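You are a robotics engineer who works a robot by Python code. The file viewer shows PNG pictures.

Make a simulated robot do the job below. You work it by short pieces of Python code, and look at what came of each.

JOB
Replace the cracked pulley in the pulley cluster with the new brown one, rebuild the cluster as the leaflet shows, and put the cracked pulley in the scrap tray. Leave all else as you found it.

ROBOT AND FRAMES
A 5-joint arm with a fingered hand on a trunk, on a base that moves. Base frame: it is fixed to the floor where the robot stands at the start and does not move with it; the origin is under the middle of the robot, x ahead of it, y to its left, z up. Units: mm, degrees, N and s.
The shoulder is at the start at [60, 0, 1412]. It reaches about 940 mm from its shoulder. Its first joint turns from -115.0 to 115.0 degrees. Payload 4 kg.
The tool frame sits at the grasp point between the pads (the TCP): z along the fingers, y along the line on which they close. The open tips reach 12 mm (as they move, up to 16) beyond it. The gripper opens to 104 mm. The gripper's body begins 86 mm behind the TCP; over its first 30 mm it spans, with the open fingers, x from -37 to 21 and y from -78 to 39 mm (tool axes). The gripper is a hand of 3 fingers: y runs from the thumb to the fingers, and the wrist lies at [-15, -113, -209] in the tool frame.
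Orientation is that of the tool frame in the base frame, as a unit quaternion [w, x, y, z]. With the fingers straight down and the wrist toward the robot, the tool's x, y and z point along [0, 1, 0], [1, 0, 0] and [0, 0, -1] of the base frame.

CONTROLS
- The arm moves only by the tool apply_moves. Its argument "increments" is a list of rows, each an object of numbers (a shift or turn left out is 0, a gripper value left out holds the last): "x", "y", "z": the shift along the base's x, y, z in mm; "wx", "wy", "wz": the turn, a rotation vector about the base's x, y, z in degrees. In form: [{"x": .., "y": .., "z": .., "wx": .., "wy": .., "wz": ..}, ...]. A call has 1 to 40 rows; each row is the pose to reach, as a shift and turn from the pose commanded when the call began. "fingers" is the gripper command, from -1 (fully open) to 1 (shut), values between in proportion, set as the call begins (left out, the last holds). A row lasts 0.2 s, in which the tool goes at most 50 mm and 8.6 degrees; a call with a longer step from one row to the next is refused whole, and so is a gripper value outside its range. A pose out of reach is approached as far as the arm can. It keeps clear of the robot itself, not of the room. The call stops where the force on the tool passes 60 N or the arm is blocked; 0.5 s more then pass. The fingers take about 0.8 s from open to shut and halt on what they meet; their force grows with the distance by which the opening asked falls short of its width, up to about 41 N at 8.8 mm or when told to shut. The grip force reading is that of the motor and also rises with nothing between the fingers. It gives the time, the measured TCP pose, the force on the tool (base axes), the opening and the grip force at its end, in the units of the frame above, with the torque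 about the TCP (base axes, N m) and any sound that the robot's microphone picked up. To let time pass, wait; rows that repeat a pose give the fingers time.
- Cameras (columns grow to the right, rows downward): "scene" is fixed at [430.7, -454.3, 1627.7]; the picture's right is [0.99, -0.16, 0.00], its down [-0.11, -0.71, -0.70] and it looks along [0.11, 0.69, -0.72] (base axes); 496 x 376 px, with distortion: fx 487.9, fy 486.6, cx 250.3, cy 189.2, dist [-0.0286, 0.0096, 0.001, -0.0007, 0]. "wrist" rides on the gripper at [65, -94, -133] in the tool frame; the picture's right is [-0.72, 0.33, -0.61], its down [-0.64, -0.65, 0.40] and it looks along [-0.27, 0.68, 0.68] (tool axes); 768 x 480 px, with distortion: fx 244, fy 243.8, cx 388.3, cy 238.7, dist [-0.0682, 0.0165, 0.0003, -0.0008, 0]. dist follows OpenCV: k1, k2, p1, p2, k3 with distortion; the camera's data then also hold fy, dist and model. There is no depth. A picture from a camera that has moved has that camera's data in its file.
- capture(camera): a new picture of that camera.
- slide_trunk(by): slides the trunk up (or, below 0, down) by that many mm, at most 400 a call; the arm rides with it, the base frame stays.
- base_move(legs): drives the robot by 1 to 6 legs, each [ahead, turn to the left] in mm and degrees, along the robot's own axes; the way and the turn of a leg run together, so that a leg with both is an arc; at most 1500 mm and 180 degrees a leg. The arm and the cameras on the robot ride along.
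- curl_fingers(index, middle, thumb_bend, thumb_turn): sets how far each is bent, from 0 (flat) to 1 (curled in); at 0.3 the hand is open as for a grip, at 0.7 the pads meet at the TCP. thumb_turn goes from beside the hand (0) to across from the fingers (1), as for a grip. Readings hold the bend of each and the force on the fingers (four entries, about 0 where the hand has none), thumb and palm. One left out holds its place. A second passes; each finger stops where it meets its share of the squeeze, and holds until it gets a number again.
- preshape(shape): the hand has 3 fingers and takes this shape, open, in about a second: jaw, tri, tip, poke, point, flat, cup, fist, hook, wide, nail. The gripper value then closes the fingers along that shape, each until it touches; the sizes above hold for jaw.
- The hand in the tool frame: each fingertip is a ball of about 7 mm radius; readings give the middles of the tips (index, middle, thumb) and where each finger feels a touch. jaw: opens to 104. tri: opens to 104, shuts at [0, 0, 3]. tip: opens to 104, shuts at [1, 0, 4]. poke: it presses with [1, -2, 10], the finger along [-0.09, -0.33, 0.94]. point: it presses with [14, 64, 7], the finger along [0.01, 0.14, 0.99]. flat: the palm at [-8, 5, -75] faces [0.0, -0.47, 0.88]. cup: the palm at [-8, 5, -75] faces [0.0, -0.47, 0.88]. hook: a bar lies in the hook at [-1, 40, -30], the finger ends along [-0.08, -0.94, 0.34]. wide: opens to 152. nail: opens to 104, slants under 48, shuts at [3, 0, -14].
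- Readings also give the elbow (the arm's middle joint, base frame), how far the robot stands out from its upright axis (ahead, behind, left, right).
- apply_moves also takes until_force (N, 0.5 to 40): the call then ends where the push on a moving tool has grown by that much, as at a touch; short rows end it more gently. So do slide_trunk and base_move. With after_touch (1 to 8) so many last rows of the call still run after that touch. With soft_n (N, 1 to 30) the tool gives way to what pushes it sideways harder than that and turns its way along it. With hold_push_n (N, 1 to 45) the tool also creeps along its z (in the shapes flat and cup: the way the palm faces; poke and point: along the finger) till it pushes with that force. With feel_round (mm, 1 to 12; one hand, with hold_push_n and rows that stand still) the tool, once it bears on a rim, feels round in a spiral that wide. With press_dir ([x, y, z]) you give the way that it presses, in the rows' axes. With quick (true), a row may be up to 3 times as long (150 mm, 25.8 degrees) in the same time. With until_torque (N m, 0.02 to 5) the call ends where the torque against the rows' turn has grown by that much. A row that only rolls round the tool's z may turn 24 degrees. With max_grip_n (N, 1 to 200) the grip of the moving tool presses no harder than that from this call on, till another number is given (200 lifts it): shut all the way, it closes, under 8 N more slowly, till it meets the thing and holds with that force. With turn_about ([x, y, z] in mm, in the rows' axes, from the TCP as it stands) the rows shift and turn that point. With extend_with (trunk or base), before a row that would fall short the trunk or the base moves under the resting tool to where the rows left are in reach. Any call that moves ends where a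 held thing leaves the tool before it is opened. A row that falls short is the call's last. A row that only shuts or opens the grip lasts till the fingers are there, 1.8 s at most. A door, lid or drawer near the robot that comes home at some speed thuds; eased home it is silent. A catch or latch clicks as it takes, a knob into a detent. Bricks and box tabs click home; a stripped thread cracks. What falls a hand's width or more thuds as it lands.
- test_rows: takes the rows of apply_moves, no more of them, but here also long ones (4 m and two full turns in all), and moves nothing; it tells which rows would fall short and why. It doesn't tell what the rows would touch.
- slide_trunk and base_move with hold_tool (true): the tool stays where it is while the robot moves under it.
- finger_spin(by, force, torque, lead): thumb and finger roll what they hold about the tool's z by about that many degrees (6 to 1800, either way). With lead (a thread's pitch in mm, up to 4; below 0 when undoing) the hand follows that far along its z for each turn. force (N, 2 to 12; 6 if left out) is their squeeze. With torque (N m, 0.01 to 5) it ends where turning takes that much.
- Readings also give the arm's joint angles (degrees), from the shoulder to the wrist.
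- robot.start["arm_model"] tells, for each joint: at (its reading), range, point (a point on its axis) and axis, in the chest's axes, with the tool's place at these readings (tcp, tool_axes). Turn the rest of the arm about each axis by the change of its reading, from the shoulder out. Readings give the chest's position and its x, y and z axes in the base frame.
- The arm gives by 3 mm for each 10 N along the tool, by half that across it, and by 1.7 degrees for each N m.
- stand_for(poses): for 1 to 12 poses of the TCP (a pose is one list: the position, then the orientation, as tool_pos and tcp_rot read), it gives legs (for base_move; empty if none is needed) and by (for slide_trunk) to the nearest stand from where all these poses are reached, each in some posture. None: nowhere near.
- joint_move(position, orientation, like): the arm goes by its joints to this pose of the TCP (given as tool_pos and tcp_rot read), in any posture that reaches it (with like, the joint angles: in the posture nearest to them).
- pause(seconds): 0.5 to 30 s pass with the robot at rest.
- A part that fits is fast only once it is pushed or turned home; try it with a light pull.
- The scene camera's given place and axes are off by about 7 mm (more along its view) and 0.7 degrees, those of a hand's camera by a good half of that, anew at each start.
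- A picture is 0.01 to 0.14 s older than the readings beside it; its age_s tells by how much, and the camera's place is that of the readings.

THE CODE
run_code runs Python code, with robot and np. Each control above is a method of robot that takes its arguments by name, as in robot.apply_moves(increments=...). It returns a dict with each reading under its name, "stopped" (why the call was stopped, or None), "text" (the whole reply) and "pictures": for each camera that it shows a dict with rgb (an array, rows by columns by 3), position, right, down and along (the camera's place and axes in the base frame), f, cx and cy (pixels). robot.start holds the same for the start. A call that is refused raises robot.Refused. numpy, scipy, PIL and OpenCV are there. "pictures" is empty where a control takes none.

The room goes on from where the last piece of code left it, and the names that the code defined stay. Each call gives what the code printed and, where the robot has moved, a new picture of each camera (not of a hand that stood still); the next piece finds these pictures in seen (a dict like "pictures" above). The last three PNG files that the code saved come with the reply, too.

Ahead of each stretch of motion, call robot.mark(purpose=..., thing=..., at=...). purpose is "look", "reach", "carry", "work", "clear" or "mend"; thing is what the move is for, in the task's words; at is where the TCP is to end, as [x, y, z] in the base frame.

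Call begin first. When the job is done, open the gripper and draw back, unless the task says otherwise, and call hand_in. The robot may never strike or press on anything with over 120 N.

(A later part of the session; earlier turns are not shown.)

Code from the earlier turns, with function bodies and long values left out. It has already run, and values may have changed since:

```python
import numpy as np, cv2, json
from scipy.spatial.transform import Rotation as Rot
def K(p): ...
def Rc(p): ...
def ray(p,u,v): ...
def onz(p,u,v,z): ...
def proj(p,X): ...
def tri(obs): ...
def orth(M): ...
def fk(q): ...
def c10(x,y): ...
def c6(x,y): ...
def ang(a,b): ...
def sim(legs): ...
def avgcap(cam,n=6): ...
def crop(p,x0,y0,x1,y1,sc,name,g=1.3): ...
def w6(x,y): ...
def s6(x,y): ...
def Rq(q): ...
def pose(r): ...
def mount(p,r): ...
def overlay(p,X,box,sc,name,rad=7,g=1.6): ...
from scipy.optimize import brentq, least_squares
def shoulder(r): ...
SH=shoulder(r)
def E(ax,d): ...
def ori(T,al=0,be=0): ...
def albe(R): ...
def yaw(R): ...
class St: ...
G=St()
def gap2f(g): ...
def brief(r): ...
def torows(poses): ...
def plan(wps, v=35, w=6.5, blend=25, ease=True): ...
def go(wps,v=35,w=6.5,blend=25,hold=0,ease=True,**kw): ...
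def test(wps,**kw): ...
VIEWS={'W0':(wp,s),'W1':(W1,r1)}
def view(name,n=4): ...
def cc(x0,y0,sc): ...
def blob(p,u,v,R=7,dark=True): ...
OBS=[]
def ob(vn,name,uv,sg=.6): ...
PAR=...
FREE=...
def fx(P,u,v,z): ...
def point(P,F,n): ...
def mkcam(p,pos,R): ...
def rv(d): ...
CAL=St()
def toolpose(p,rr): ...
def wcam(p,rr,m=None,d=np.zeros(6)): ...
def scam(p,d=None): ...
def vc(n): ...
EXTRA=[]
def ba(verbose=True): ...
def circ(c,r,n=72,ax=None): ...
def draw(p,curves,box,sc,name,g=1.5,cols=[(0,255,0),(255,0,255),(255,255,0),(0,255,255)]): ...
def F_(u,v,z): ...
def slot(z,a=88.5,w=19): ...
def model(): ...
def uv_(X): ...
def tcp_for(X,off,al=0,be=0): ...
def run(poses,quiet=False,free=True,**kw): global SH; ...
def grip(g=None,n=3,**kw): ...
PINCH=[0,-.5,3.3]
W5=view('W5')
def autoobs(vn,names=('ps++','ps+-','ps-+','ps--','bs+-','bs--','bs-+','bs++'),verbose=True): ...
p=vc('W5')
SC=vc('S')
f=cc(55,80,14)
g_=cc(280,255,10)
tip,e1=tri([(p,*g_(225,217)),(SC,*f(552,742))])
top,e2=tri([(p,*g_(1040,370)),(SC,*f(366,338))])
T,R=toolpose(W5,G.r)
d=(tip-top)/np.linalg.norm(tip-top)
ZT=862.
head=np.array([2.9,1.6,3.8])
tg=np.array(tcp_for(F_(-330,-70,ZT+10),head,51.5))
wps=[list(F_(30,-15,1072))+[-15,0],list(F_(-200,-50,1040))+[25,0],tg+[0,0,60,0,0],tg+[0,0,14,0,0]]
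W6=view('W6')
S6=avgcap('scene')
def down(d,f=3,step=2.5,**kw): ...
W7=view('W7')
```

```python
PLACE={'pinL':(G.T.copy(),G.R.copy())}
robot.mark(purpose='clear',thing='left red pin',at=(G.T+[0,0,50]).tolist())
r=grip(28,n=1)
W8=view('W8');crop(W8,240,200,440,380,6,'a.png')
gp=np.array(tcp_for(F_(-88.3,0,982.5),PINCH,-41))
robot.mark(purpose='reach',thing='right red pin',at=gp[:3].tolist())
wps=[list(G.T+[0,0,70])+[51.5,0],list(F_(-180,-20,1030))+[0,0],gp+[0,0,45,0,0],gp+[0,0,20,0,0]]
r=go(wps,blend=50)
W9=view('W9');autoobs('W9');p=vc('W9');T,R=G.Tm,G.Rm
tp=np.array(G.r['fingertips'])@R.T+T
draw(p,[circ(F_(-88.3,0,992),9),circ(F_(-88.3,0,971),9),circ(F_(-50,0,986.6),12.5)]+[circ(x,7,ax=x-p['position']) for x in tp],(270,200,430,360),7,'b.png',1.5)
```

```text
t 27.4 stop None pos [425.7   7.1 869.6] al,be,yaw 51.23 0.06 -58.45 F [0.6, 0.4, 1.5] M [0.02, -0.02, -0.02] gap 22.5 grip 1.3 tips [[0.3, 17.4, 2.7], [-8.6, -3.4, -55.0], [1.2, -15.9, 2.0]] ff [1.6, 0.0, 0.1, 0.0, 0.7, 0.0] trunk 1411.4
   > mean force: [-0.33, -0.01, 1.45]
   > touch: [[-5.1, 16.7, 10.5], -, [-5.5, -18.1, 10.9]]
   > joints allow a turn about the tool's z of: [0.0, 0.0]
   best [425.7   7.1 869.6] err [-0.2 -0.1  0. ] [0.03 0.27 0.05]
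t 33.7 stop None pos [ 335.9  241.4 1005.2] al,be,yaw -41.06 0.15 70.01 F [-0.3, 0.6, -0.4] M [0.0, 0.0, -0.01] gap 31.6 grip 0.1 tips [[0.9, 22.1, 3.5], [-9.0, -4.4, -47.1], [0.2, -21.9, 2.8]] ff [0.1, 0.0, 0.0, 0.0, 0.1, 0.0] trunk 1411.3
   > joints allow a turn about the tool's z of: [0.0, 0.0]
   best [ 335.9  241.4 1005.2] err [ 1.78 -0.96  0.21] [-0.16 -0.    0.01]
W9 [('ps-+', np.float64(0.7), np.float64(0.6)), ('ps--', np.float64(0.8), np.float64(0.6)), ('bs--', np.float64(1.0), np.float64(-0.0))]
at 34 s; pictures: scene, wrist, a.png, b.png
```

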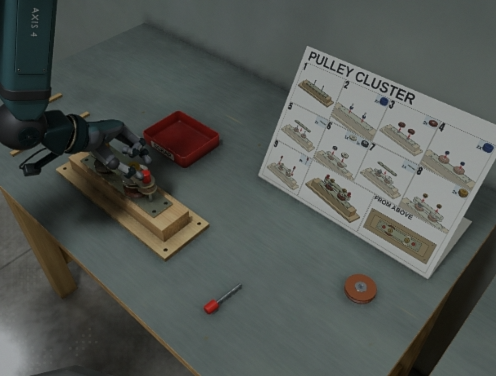

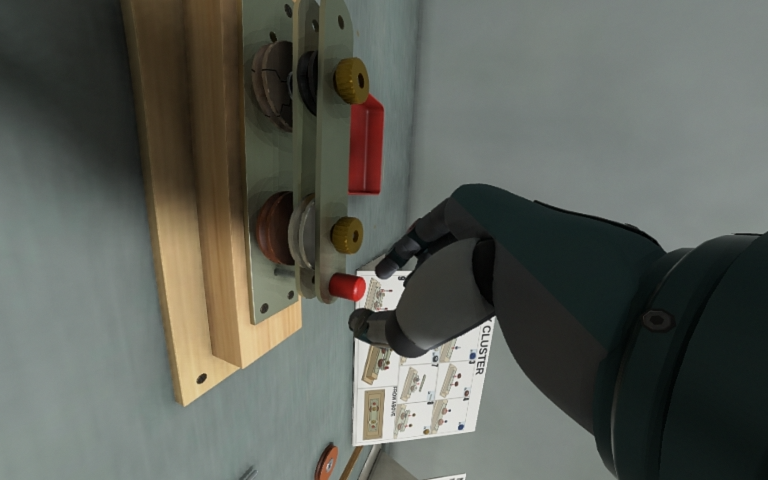

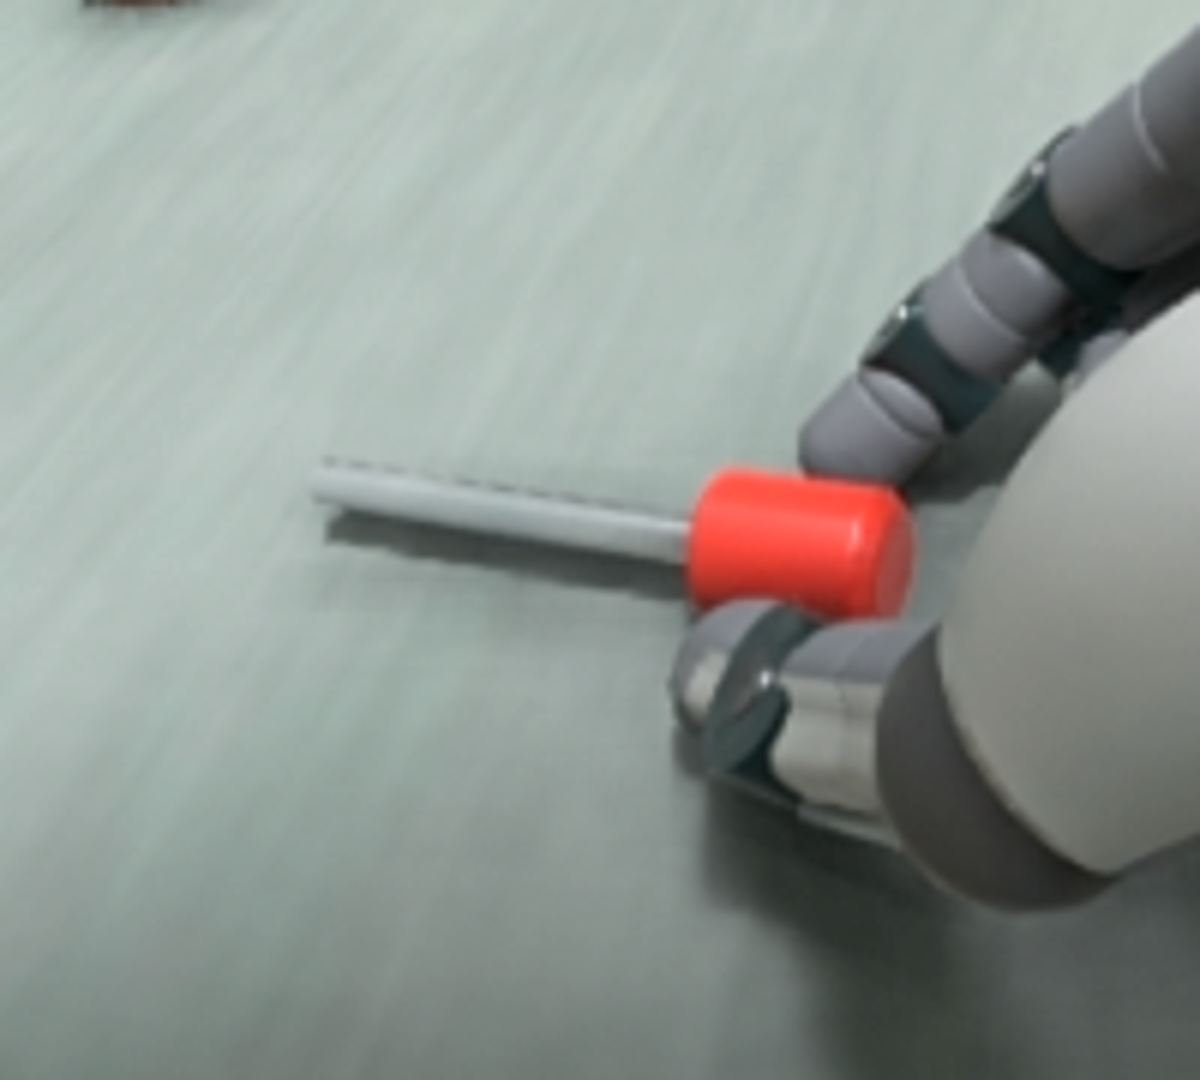

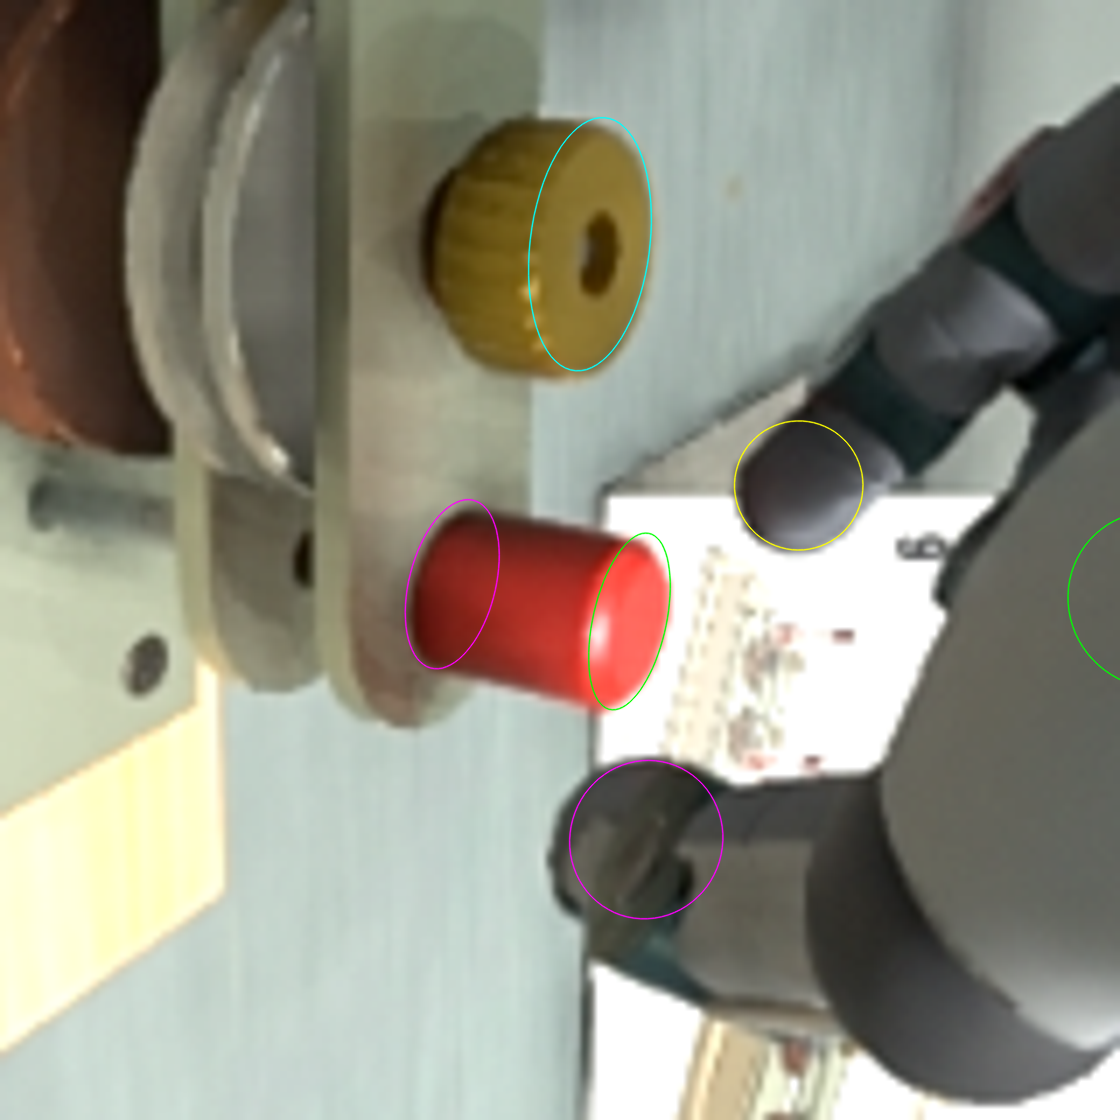

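```python
ob('W9','nut-',cc(270,200,7)(598,253),.5);ob('W9','pin-',cc(270,200,7)(632,622),.7)
r=go([gp],v=7,until_force=6)
if not r['stopped']:
    r=grip(n=1,max_grip_n=20)
    W10=view('W10');autoobs('W10')
    if min(r['finger forces'][0],r['finger forces'][4])>10:
        robot.mark(purpose='work',thing='right red pin',at=(gp[:3]+[0,0,78]).tolist())
        r=go([gp+[0,0,78,0,0]],v=6,until_force=14,free=False)
        W11=view('W11');autoobs('W11');S11=avgcap('scene',8)
        crop(S11,105,115,175,195,14,'a.png',1.7)
        crop(W11,280,255,410,335,10,'b.png',1.3)
```

```text
t 35.1 stop None pos [333.8 240.7 985. ] al,be,yaw -41.07 0.21 69.87 F [-0.2, 0.3, -0.8] M [0.0, 0.01, 0.0] gap 31.6 grip 0.1 tips [[0.9, 22.1, 3.5], [-9.0, -4.4, -47.1], [0.2, -21.9, 2.8]] ff [0.1, 0.1, 0.0, 0.0, 0.0, 0.1] trunk 1411.3
   > joints allow a turn about the tool's z of: [0.0, 0.0]
   best [333.8 240.7 985. ] err [-0.32 -1.66  0.01] [-0.22  0.01 -0.15]
t 36.8 stop None pos [334.7 243.3 984.6] al,be,yaw -41.00 0.05 70.07 F [0.3, 0.4, -0.4] M [0.02, -0.01, 0.0] gap 13.5 grip 17.3 tips [[1.4, 13.0, 3.7], [-8.9, -4.4, -52.9], [0.2, -13.9, 3.1]] ff [17.9, 0.1, 0.0, 0.0, 16.9, 0.1] trunk 1411.3
   > mean force: [0.35, 0.83, 0.51]
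   > touch: [[1.0, 8.7, 4.4], -, [-0.5, -9.6, 2.9]]
   > joints allow a turn about the tool's z of: [0.0, 0.0]
   best [334.7 243.3 984.6] err [ 0.67  1.44 -0.39] [0.02 0.02 0.1 ]
W10 [('ps-+', np.float64(-0.5), np.float64(0.6)), ('ps--', np.float64(-0.5), np.float64(0.6)), ('bs--', np.float64(-0.5), np.float64(0.3))]
t 40.8 stop None pos [ 334.2  241.7 1063.3] al,be,yaw -40.90 0.11 70.17 F [0.2, 0.4, -0.8] M [0.0, 0.01, 0.0] gap 14.5 grip 8.6 tips [[1.4, 12.1, 3.9], [-8.8, -1.8, -58.7], [-1.0, -14.1, 1.9]] ff [7.0, 0.1, 0.1, 0.0, 7.1, 0.1] trunk 1411.3
   > touch: [[0.3, 7.8, 3.8], -, [-0.9, -8.5, 3.6]]
   > joints allow a turn about the tool's z of: [0.0, 0.0]
   > heard: pop
   best [ 334.2  241.7 1063.3] err [ 0.08 -0.66  0.31] [-0.06  0.13  0.15]
W11 [('ps-+', np.float64(-0.4), np.float64(0.8)), ('ps--', np.float64(0.3), np.float64(-0.5)), ('bs--', np.float64(0.1), np.float64(-1.0))]
at 41 s; pictures: scene, wrist, a.png, b.png
```

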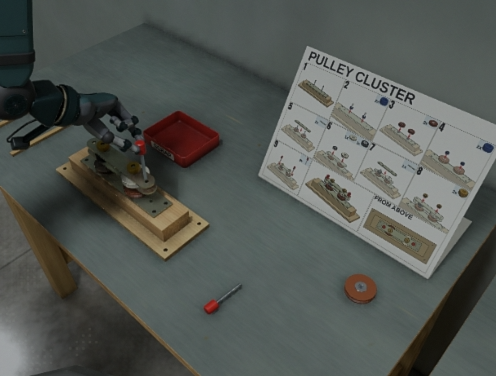

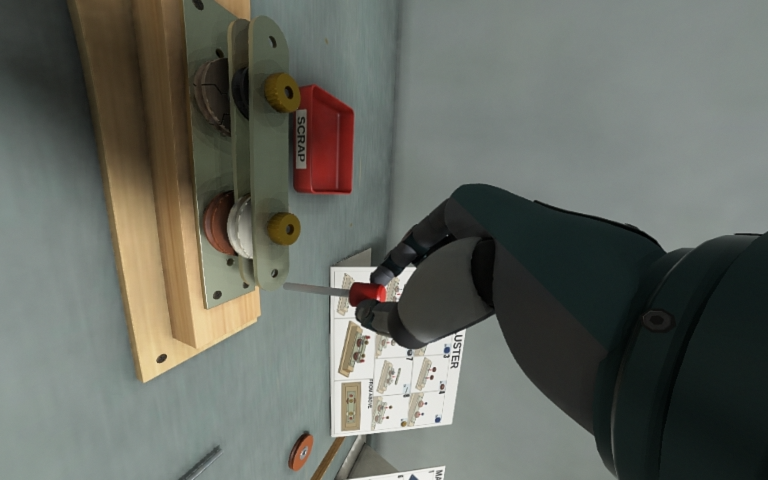

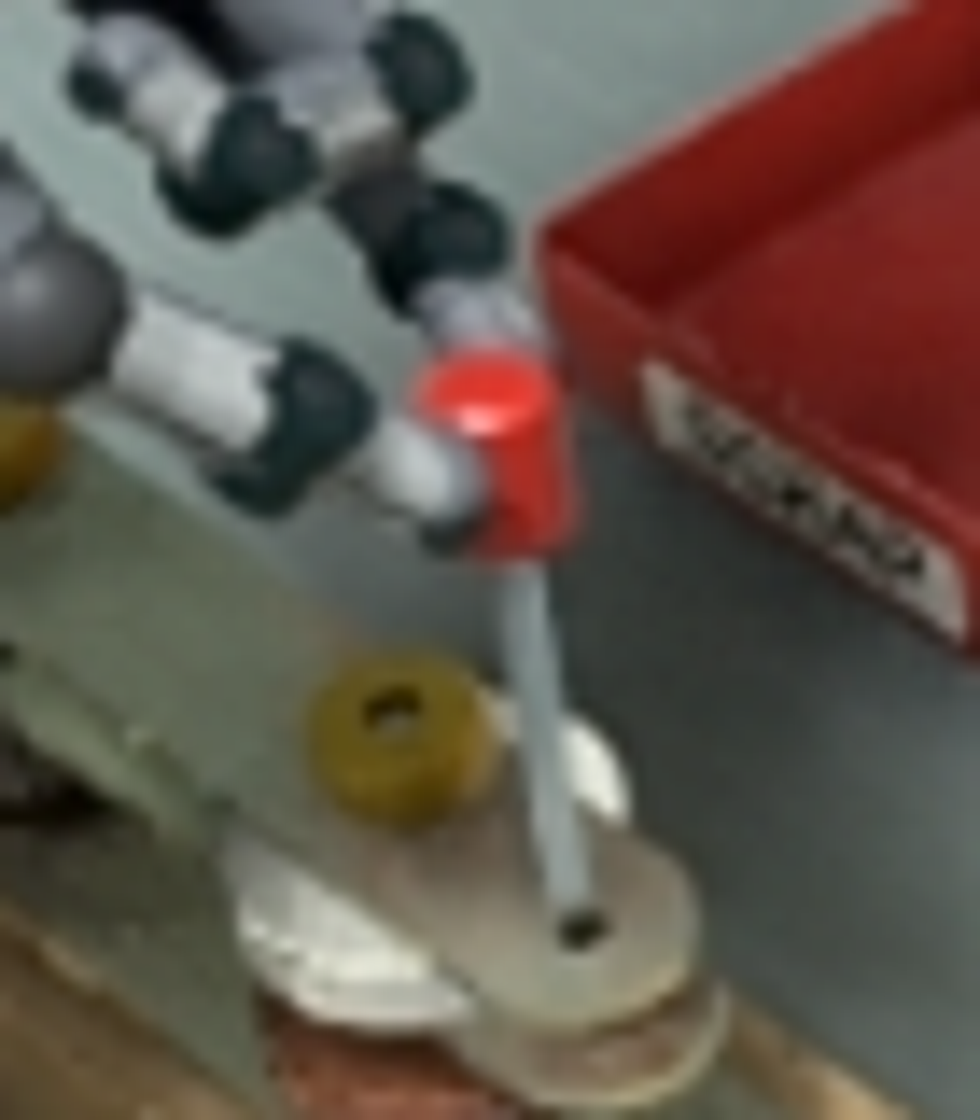

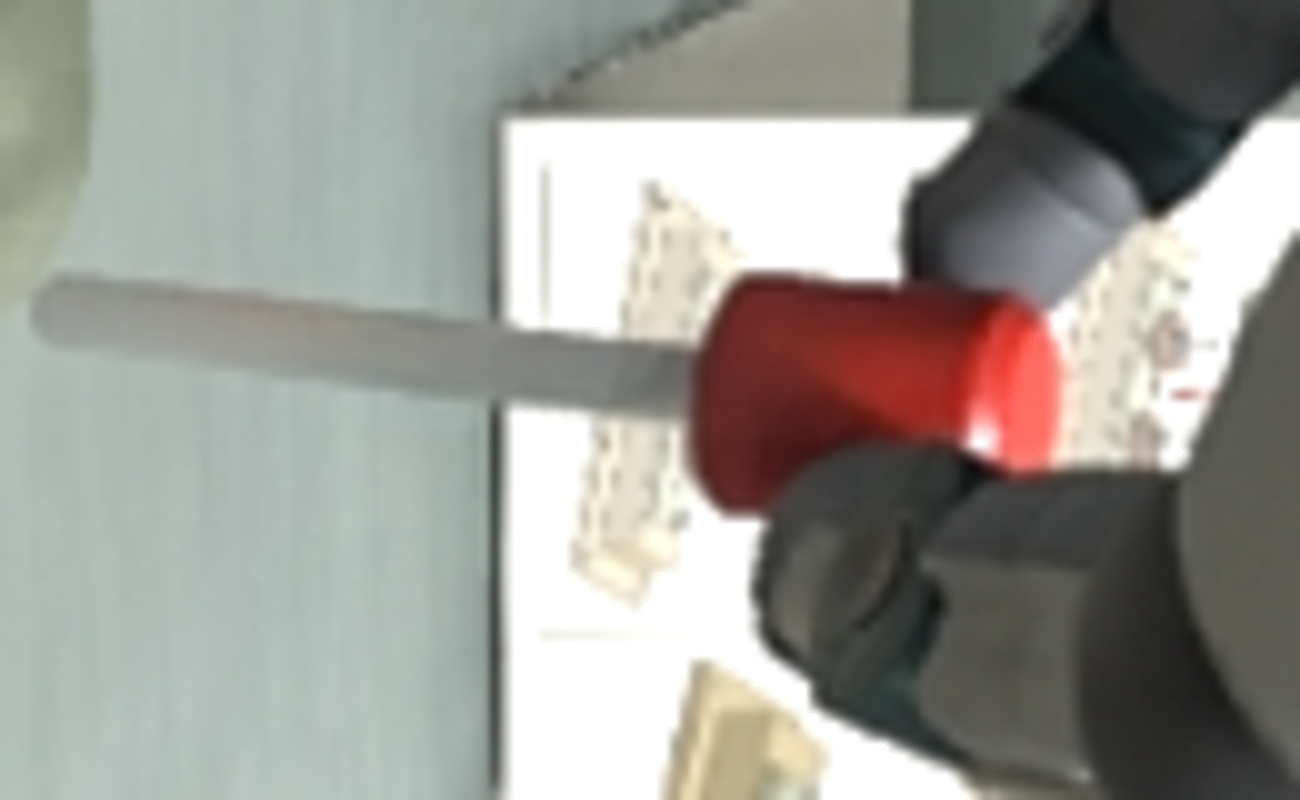

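```python
def run(poses,quiet=False,free=True,**kw):
    T0_,R0_=G.T.copy(),G.R.copy()
    r=robot.apply_moves(increments=torows(poses),**kw);G.r=r;T,R=pose(r)
    if 'wrist' in r['pictures']: T,R=toolpose(r['pictures']['wrist'],r)
    G.Tm,G.Rm=T,R
    Tc,Rc_=poses[-1]
    if r['stopped'] and "on the row's line" in r['stopped']:
        L=[(T0_,R0_)]+list(poses);best=None
        for (a,Ra),(b,Rb) in zip(L[:-1],L[1:]):
            d=b-a;u=np.clip((T-a)@d/max(d@d,1e-9),0,1);x=a+u*d
            if best is None or np.linalg.norm(x-T)<best[0]: best=(np.linalg.norm(x-T),x,Rb if u>.5 else Ra)
        G.T,G.R=best[1].copy(),best[2].copy()
    elif r['stopped'] or 'hold_push_n' in kw or 'soft_n' in kw or np.linalg.norm(T-Tc)>6: G.T,G.R=T,R
    elif free:
        G.T=Tc+.2*(T-Tc);G.R=Rot.from_rotvec(.2*Rot.from_matrix(R@Rc_.T).as_rotvec()).as_matrix()@Rc_
    else: G.T,G.R=Tc.copy(),Rc_.copy()
    G.log.append((Tc.copy(),Rc_.copy(),{k:v for k,v in r.items() if k!='pictures'}))
    global SH
    SH=shoulder(r)
    if not quiet: brief(r);print('   cmd',G.T,'err',T-G.T,Rot.from_matrix(R@G.R.T).as_rotvec(degrees=True))
    return r
def brief(r):
    T,R=pose(r);al,be=albe(R)
    print('t',r['t'],'STOP' if r['stopped'] else '','pos',T,'al,be,yaw %.2f %.2f %.2f'%(al,be,yaw(R)),'F',r['force'],'M',r['wrist_torque'],'gap',r['finger_gap'],'grip',r['grasp_force'],'tips',r['fingertips'],'ff',r['finger forces'],'trunk',r['chest position'][2])
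    known=('t:','tool_pos','tcp_rot','force:','wrist_torque','finger_gap','grasp_force','shape','bend','finger forces','fingertips','joint angles','elbow','trunk travel','robot x','stands out','chest ','joints allow')
    for l in r['text'].split('\n'):
        if l.strip() and not l.startswith(known): print('   >',l)
ob('W7','new',(271.5,182.5),1.0);ob('W6','new',(275.5,191.3),1.0);ob('W6','leafR',cc(0,0,4)(1027,708),.8)
EXTRA[:]=[lambda P,F:(P['zt']-860)/1.]
ba()
p=vc('W11');SC=vc('S');f=cc(105,115,14);g_=cc(280,255,10)
tip,e1=tri([(p,*g_(50,308)),(SC,*f(572,898))]);top,e2=tri([(p,*g_(1030,400)),(SC,*f(488,388))])
def vtool(n):
    T,R=toolpose(*VIEWS[n]);d=CAL.v.get(n,np.zeros(6));return T+d[:3],rv(d[3:])@R
T,R=vtool('W11');d=(tip-top)/np.linalg.norm(tip-top)
print(tip,top,e1,e2,np.linalg.norm(tip-top),d,'tool:',R.T@(tip-T),R.T@(top-T),R.T@d)
dt=R.T@d;head=R.T@(top-T)+10*dt;al=np.degrees(np.arctan2(dt[2],dt[0]))-1
tg=np.array(tcp_for(F_(-405,-70,860+9),head,al));print(tg)
wps=[list(G.T+[0,0,12])+[-38,0],list(F_(-240,-40,1040))+[15,0],tg+[0,0,70,0,0],tg+[0,0,12,0,0]]
print(test(wps,blend=60))
robot.mark(purpose='carry',thing='right red pin',at=tg[:3].tolist())
r=go(wps,blend=60)
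W12=view('W12');crop(W12,240,200,440,380,6,'a.png')
```

```text
big W11 ps-+ [ 0.35 -0.85]
  big S pc-+ [ 0.07 -1.15]
  tip [0.29 1.54]
  tip [ 0.3  -0.29]
  tip [ 0.27 -0.18]
  tipS [0.14 0.31]
  tipS [-0.03 -0.49]
cost 27.330559318762603 259
{'cx': (281.6, 0.6), 'cy': (310.4, 0.7), 'th': (38.3, 0.1), 'bs_a': (175.5, 0.5), 'bs_b': (44.9, 0.2), 'bc_a': (190.4, 0.6), 'bc_b': (59.8, 0.4), 'zb': (871.6, 0.8), 'kc_a': (160.0, 0.5), 'kc_b': (34.6, 0.3), 'zk': (907.7, 0.9), 'ps_a': (115.4, 0.3), 'ps_b': (14.9, 0.1), 'pc_a': (125.1, 0.4), 'pc_b': (25.1, 0.3), 'zp': (913.8, 0.8), 'nut_a': (50.2, 0.2), 'znut': (986.4, 0.7), 'pin_a': (88.6, 0.4), 'zpin': (991.5, 0.8), 'zt': (860.3, 0.8)}
{'spot': array([315.94, 623.62, 860.22]), 'new': array([700.69,  -1.59, 873.18]), 'leafR': array([833.58,  -1.63, 863.23]), 'leafT': array([ 688.32,  419.32, 1126.88]), 'st1': array([173.96, 638.78, 868.  ]), 'st2': array([ 92.95, 741.98, 868.  ])}
m [-2.34  5.45 -0.54 -0.09  0.04  0.07] [0.66 0.81 0.77 0.15 0.12 0.09] s [-3.74 -4.1  -0.4  -0.32  0.05 -0.58]
{'W0': array([-0.1 , -0.17, -0.19, -0.07,  0.08, -0.02]), 'W1': array([ 0.57,  0.15, -0.32, -0.01, -0.02,  0.04]), 'W10': array([ 0.13,  0.25,  0.17,  0.02, -0.01,  0.  ]), 'W11': array([-0.03, -0.08,  0.45, -0.09, -0.01,  0.03]), 'W2': array([-0.27, -0.2 ,  0.16, -0.03,  0.07,  0.03]), 'W3': array([ 0.7 , -0.28, -0.09, -0.  , -0.06, -0.02]), 'W4': array([-0.09,  0.15, -0.39,  0.03,  0.01, -0.03]), 'W5': array([-0.4 ,  0.1 ,  0.17,  0.08,  0.04, -0.03]), 'W6': array([ 0.07,  0.12,  0.14, -0.  , -0.04,  0.03]), 'W7': array([ 0.04,  0.09,  0.07, -0.  , -0.02,  0.03]), 'W9': array([-0.45, -0.05, -0.23,  0.01,  0.06, -0.02])}
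[336.5  232.03 984.34] [ 338.74  241.82 1065.99] [0.5, 0.5] [0.4, 0.4] 82.26554243104194 [-0.03 -0.12 -0.99] tool: [47.29 -7.96 64.12] [-5.3   1.83  1.62] [ 0.64 -0.12  0.76]
[470.61 -53.76 874.24  48.92   0.  ]
every row is in reach
fingertips at the last pose, as now bent (base frame): [[479.0, -62.0, 885.0], [424.0, -74.0, 919.0], [464.0, -40.0, 885.0]]
t 47.0  pos [470.1 -52.6 886.5] al,be,yaw 49.09 -0.14 -62.97 F [-0.5, 0.0, -0.2] M [0.03, 0.01, 0.0] gap 13.0 grip 8.8 tips [[-0.2, 12.8, 4.4], [-8.8, -1.8, -58.7], [0.9, -13.2, 3.0]] ff [9.5, 0.0, 0.0, 0.1, 9.4, 0.0] trunk 1411.3
   > touch: [[0.0, 9.0, 3.7], -, [0.6, -8.8, 2.9]]
   cmd [470.51 -53.53 886.29] err [-0.41  0.93  0.21] [-0.03 -0.17  0.01]
at 47 s; pictures: scene, wrist, a.png
```

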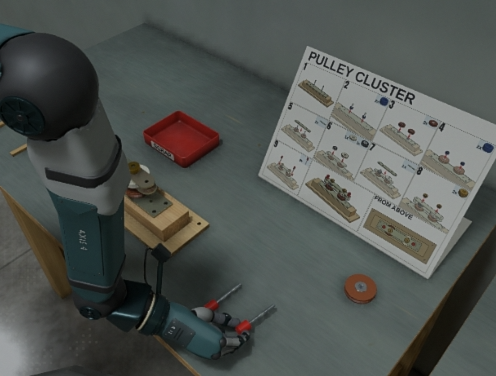

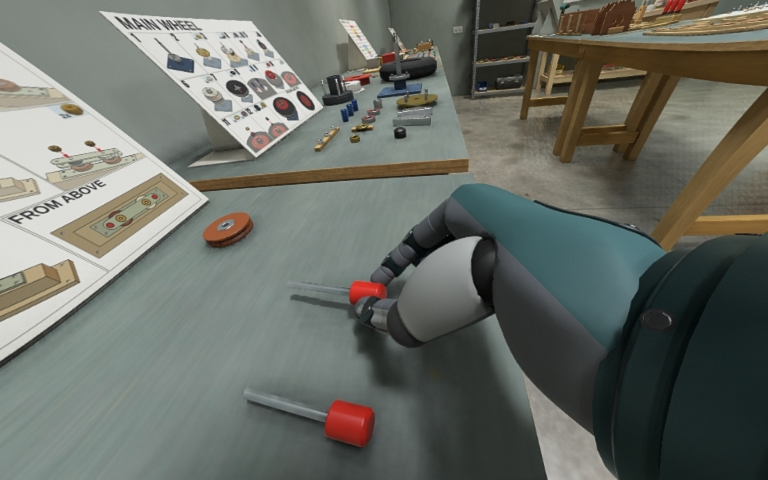

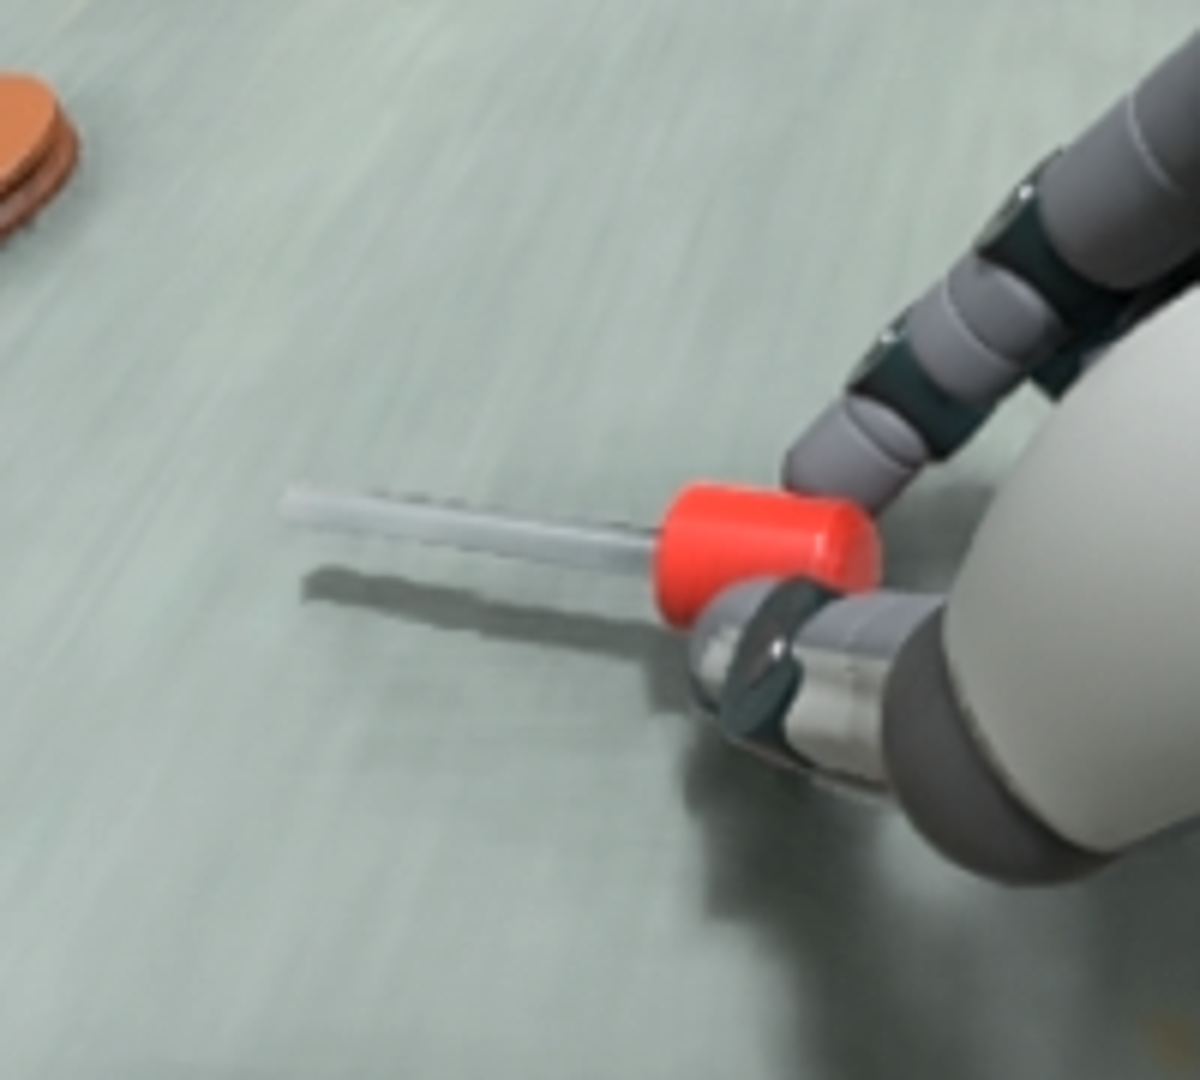

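```python
r=down(20,2.5,2)
if r['stopped']:
    PLACE['pinR']=(G.T.copy(),G.R.copy())
    robot.mark(purpose='clear',thing='right red pin',at=(G.T+[0,0,50]).tolist())
    r=grip(28,n=1)
    W13=view('W13');crop(W13,220,220,440,460,5,'a.png')
    NR=F_(-50.1,0,982.);gp=np.array(tcp_for(NR,PINCH,0))
    robot.mark(purpose='reach',thing='right brass nut',at=gp[:3].tolist())
    wps=[list(G.T+[0,0,70])+[49,0],list(F_(-170,-10,1025))+[5,0],gp+[0,0,36,0,0],gp+[0,0,20,0,0]]
    r=go(wps,blend=50,fingers=gap2f(38))
    W14=view('W14');autoobs('W14');p=vc('W14');T,R=G.Tm,G.Rm
    tp=np.array(G.r['fingertips'])@R.T+T
    draw(p,[circ(F_(-50.1,0,986.4),12.5),circ(F_(-50.1,0,986.4),4),circ(F_(-50.1,0,976.4),12.5)]+[circ(x,7,ax=x-p['position']) for x in tp],(270,220,430,380),7,'b.png',1.3)
```

```text
t 49.3 STOP pos [469.6 -52.9 873.9] al,be,yaw 48.83 -0.12 -62.87 F [0.0, 0.9, 1.7] M [0.01, 0.03, 0.02] gap 15.1 grip 12.3 tips [[-0.2, 12.8, 4.4], [-8.8, -1.8, -58.7], [0.9, -13.2, 3.0]] ff [10.0, 0.0, 0.0, 0.0, 10.2, 0.0] trunk 1411.3
   > touch: [[0.1, 8.6, 4.1], -, [-0.7, -8.2, 3.1]]
   > stopped in row 9: the force on the tool changed by as much as was asked; the commanded pose now lies on the row's line, as far along as the tool got
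   cmd [470.51 -53.53 873.9 ] err [-0.91  0.63  0.  ] [-0.14  0.07  0.1 ]
t 50.6  pos [469.7 -53.  873.4] al,be,yaw 48.83 -0.12 -62.87 F [0.9, -0.6, 0.2] M [-0.02, 0.02, 0.0] gap 27.0 grip 0.0 tips [[0.6, 22.2, 3.8], [-9.2, -4.3, -52.3], [0.4, -22.2, 3.2]] ff [0.0, 0.0, 0.0, 0.1, 0.1, 0.0] trunk 1411.3
   > mean force: [-0.03, -0.08, 0.69]
   cmd [470.51 -53.53 873.9 ] err [-0.81  0.53 -0.5 ] [-0.14  0.07  0.1 ]
t 55.3  pos [ 311.4  270.9 1005.2] al,be,yaw 0.10 0.06 28.92 F [0.2, -0.1, 0.5] M [-0.05, -0.01, 0.03] gap 35.8 grip 0.0 tips [[-0.4, 26.0, 4.1], [-8.8, -4.3, -48.4], [0.0, -27.2, 2.6]] ff [0.0, 0.0, 0.0, 0.0, 0.0, 0.0] trunk 1411.3
   cmd [ 312.78  271.21 1005.28] err [-1.38 -0.31 -0.08] [ 0.05  0.08 -0.05]
W14 [('ps+-', np.float64(-0.7), np.float64(-0.0)), ('bs--', np.float64(-0.4), np.float64(0.5))]
at 55 s; pictures: scene, wrist, a.png, b.png
```

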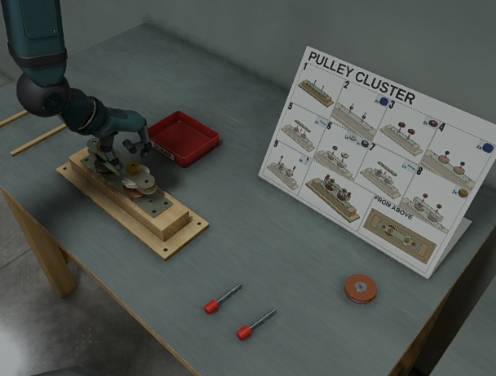

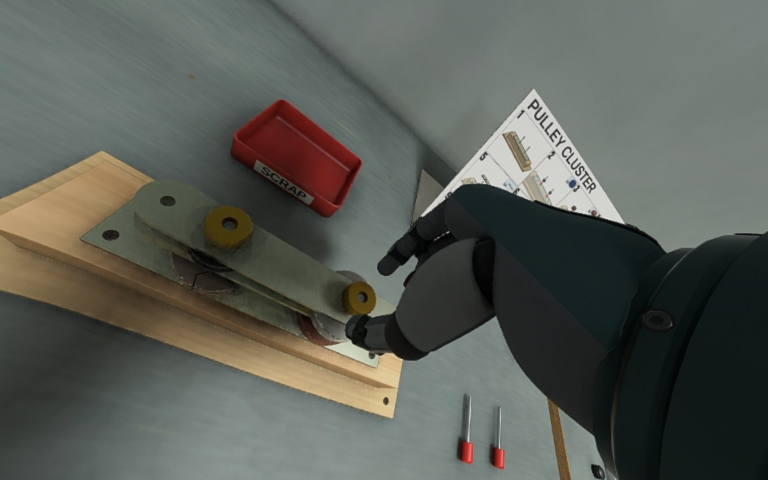

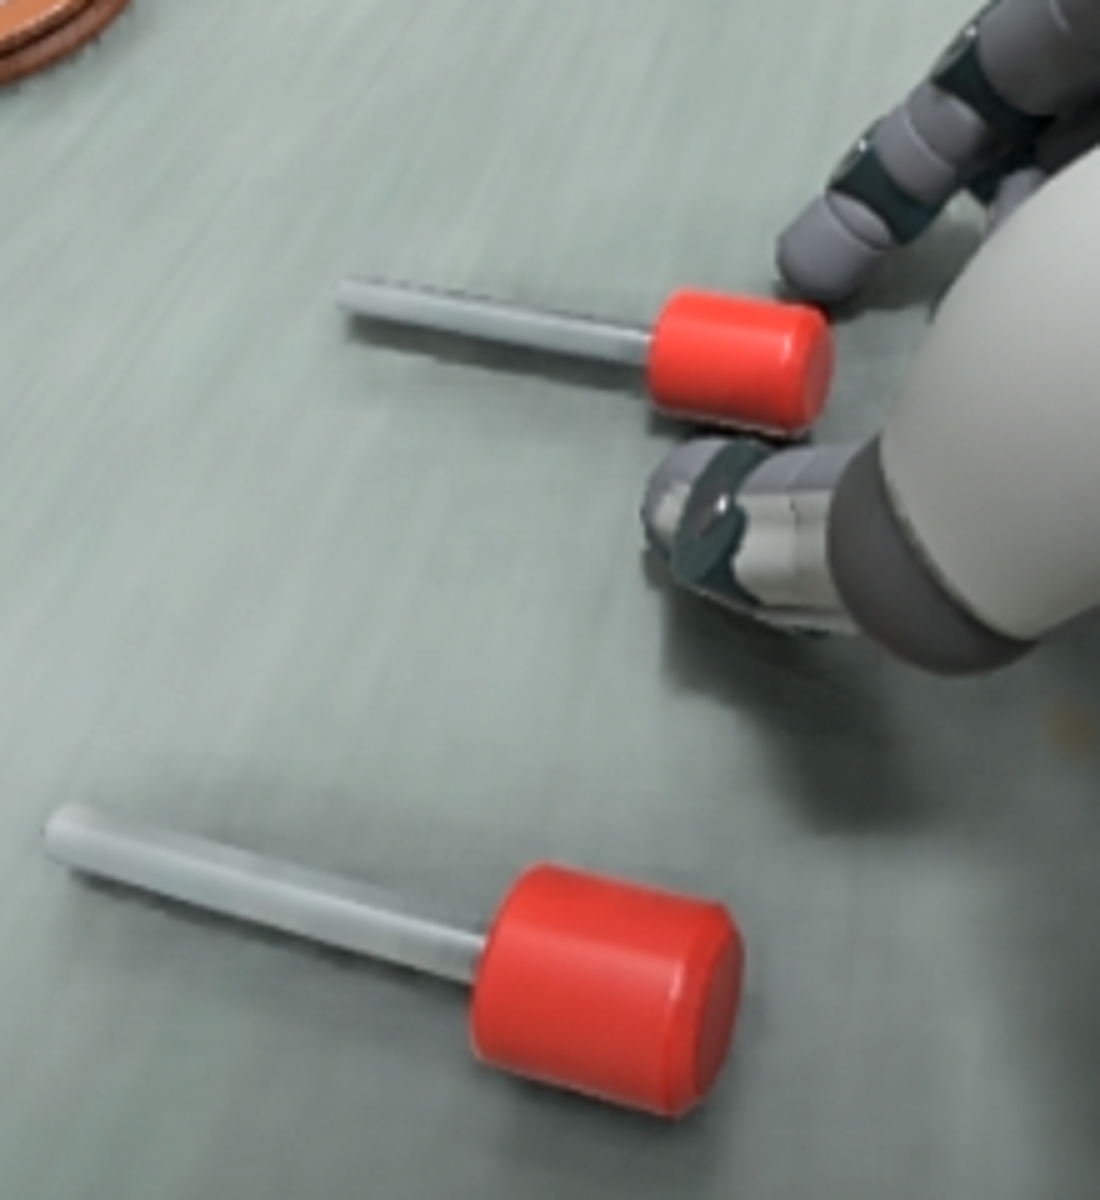

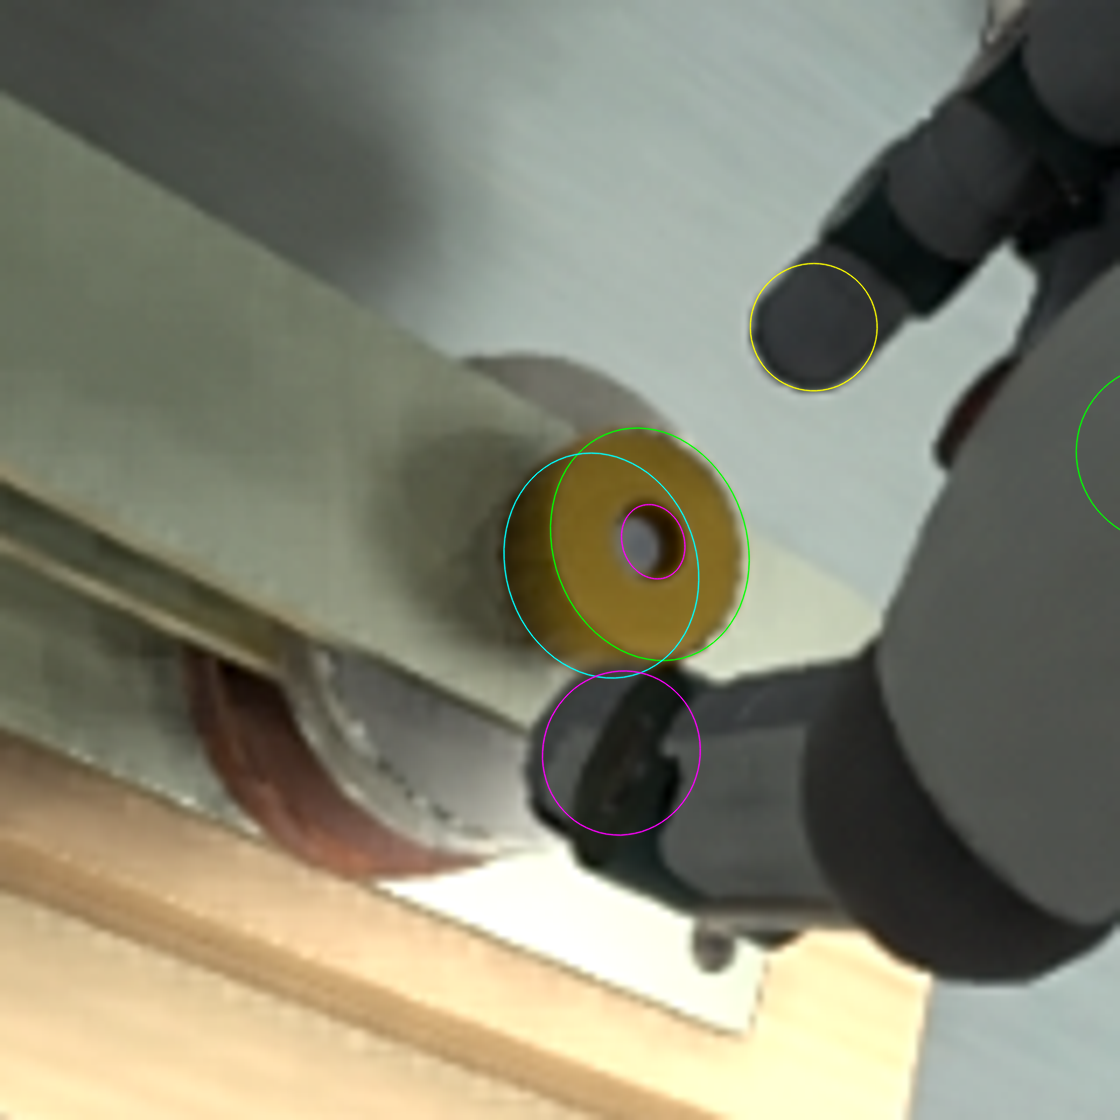

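```python
def loc(vn,apply=True):
    L=[o for o in OBS if o[0]==vn];X=[point(PAR,FREE,a[1]) for a in L];uv=np.array([a[2:4] for a in L]);sg=np.array([a[4] for a in L])[:,None]
    T,R=toolpose(*VIEWS[vn]);pri=np.r_[(G.T-T)*.6,Rot.from_matrix(G.R@R.T).as_rotvec(degrees=True)*.4]
    def res(d): return np.r_[((proj(wcam(*VIEWS[vn],d=d),X)-uv)/sg).ravel() if L else [],(d[:3]-pri[:3])/.6,(d[3:]-pri[3:])/.1]
    d=least_squares(res,np.zeros(6),loss='soft_l1').x;CAL.v[vn]=d;T,R=vtool(vn)
    print('loc',vn,len(L),T,'vs cmd',T-G.T,Rot.from_matrix(R@G.R.T).as_rotvec(degrees=True))
    if apply: G.T=T.copy()
ob('W14','nut-',cc(270,220,7)(647,541),.4);ob('W14','ps--',cc(270,220,7)(714,950),.6);loc('W14')
r=go([gp],v=7,until_force=6)
W15=view('W15');autoobs('W15');loc('W15',False)
if not r['stopped']:
    robot.mark(purpose='work',thing='right brass nut',at=(gp[:3]+[0,0,10]).tolist())
    r=robot.finger_spin(by=-360,lead=-1.25,force=8);G.r=r;brief(r)
    W16=view('W16');autoobs('W16')
    for n_,fn in(('W15','a.png'),('W16','b.png')): draw(vc(n_),[circ(F_(-50.1,0,986.4),12.5),circ(F_(-50.1,0,986.4),4)],(320,250,420,350),9,fn,1.6)
```

```text
loc W14 4 [ 312.1   270.22 1005.37] vs cmd [-0.68 -0.98  0.09] [-0.04  0.09 -0.04]
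t 56.9  pos [313.6 272.2 985.6] al,be,yaw 0.30 0.17 28.82 F [-0.4, -0.4, -0.5] M [-0.02, 0.01, 0.02] gap 35.8 grip 0.0 tips [[-0.4, 26.0, 4.1], [-8.8, -4.3, -48.4], [0.0, -27.2, 2.6]] ff [0.0, 0.0, 0.0, 0.0, 0.0, 0.0] trunk 1411.3
   cmd [313.22 271.47 985.36] err [0.38 0.73 0.24] [ 0.14  0.24 -0.13]
W15 [('ps+-', np.float64(-1.1), np.float64(0.6)), ('bs--', np.float64(-0.3), np.float64(0.3))]
loc W15 2 [313.4  271.45 985.21] vs cmd [ 0.18 -0.02 -0.15] [-0.04  0.01 -0.03]
t 59.7 STOP pos [313.5 272.2 985.7] al,be,yaw 0.26 0.02 28.82 F [0.6, -0.4, 0.1] M [0.04, -0.02, 0.04] gap 19.5 grip 7.6 tips [[-0.2, 16.2, 3.5], [-8.1, -3.3, -58.2], [-0.2, -18.3, 3.2]] ff [7.6, 0.0, 0.0, 0.0, 7.7, 0.1] trunk 1411.3
   > mean force: [0.13, -0.59, 0.06]
   > touch: [[0.6, 11.6, 4.6], -, [0.1, -14.4, 2.8]]
   > fingers rolled: 0.0
   > strokes: 0
   > stopped: the wrist has no room to roll
W16 [('ps+-', np.float64(-1.0), np.float64(0.6)), ('ps--', np.float64(-0.4), np.float64(0.2)), ('bs--', np.float64(-0.3), np.float64(0.2))]
at 60 s; pictures: scene, wrist, a.png, b.png
```

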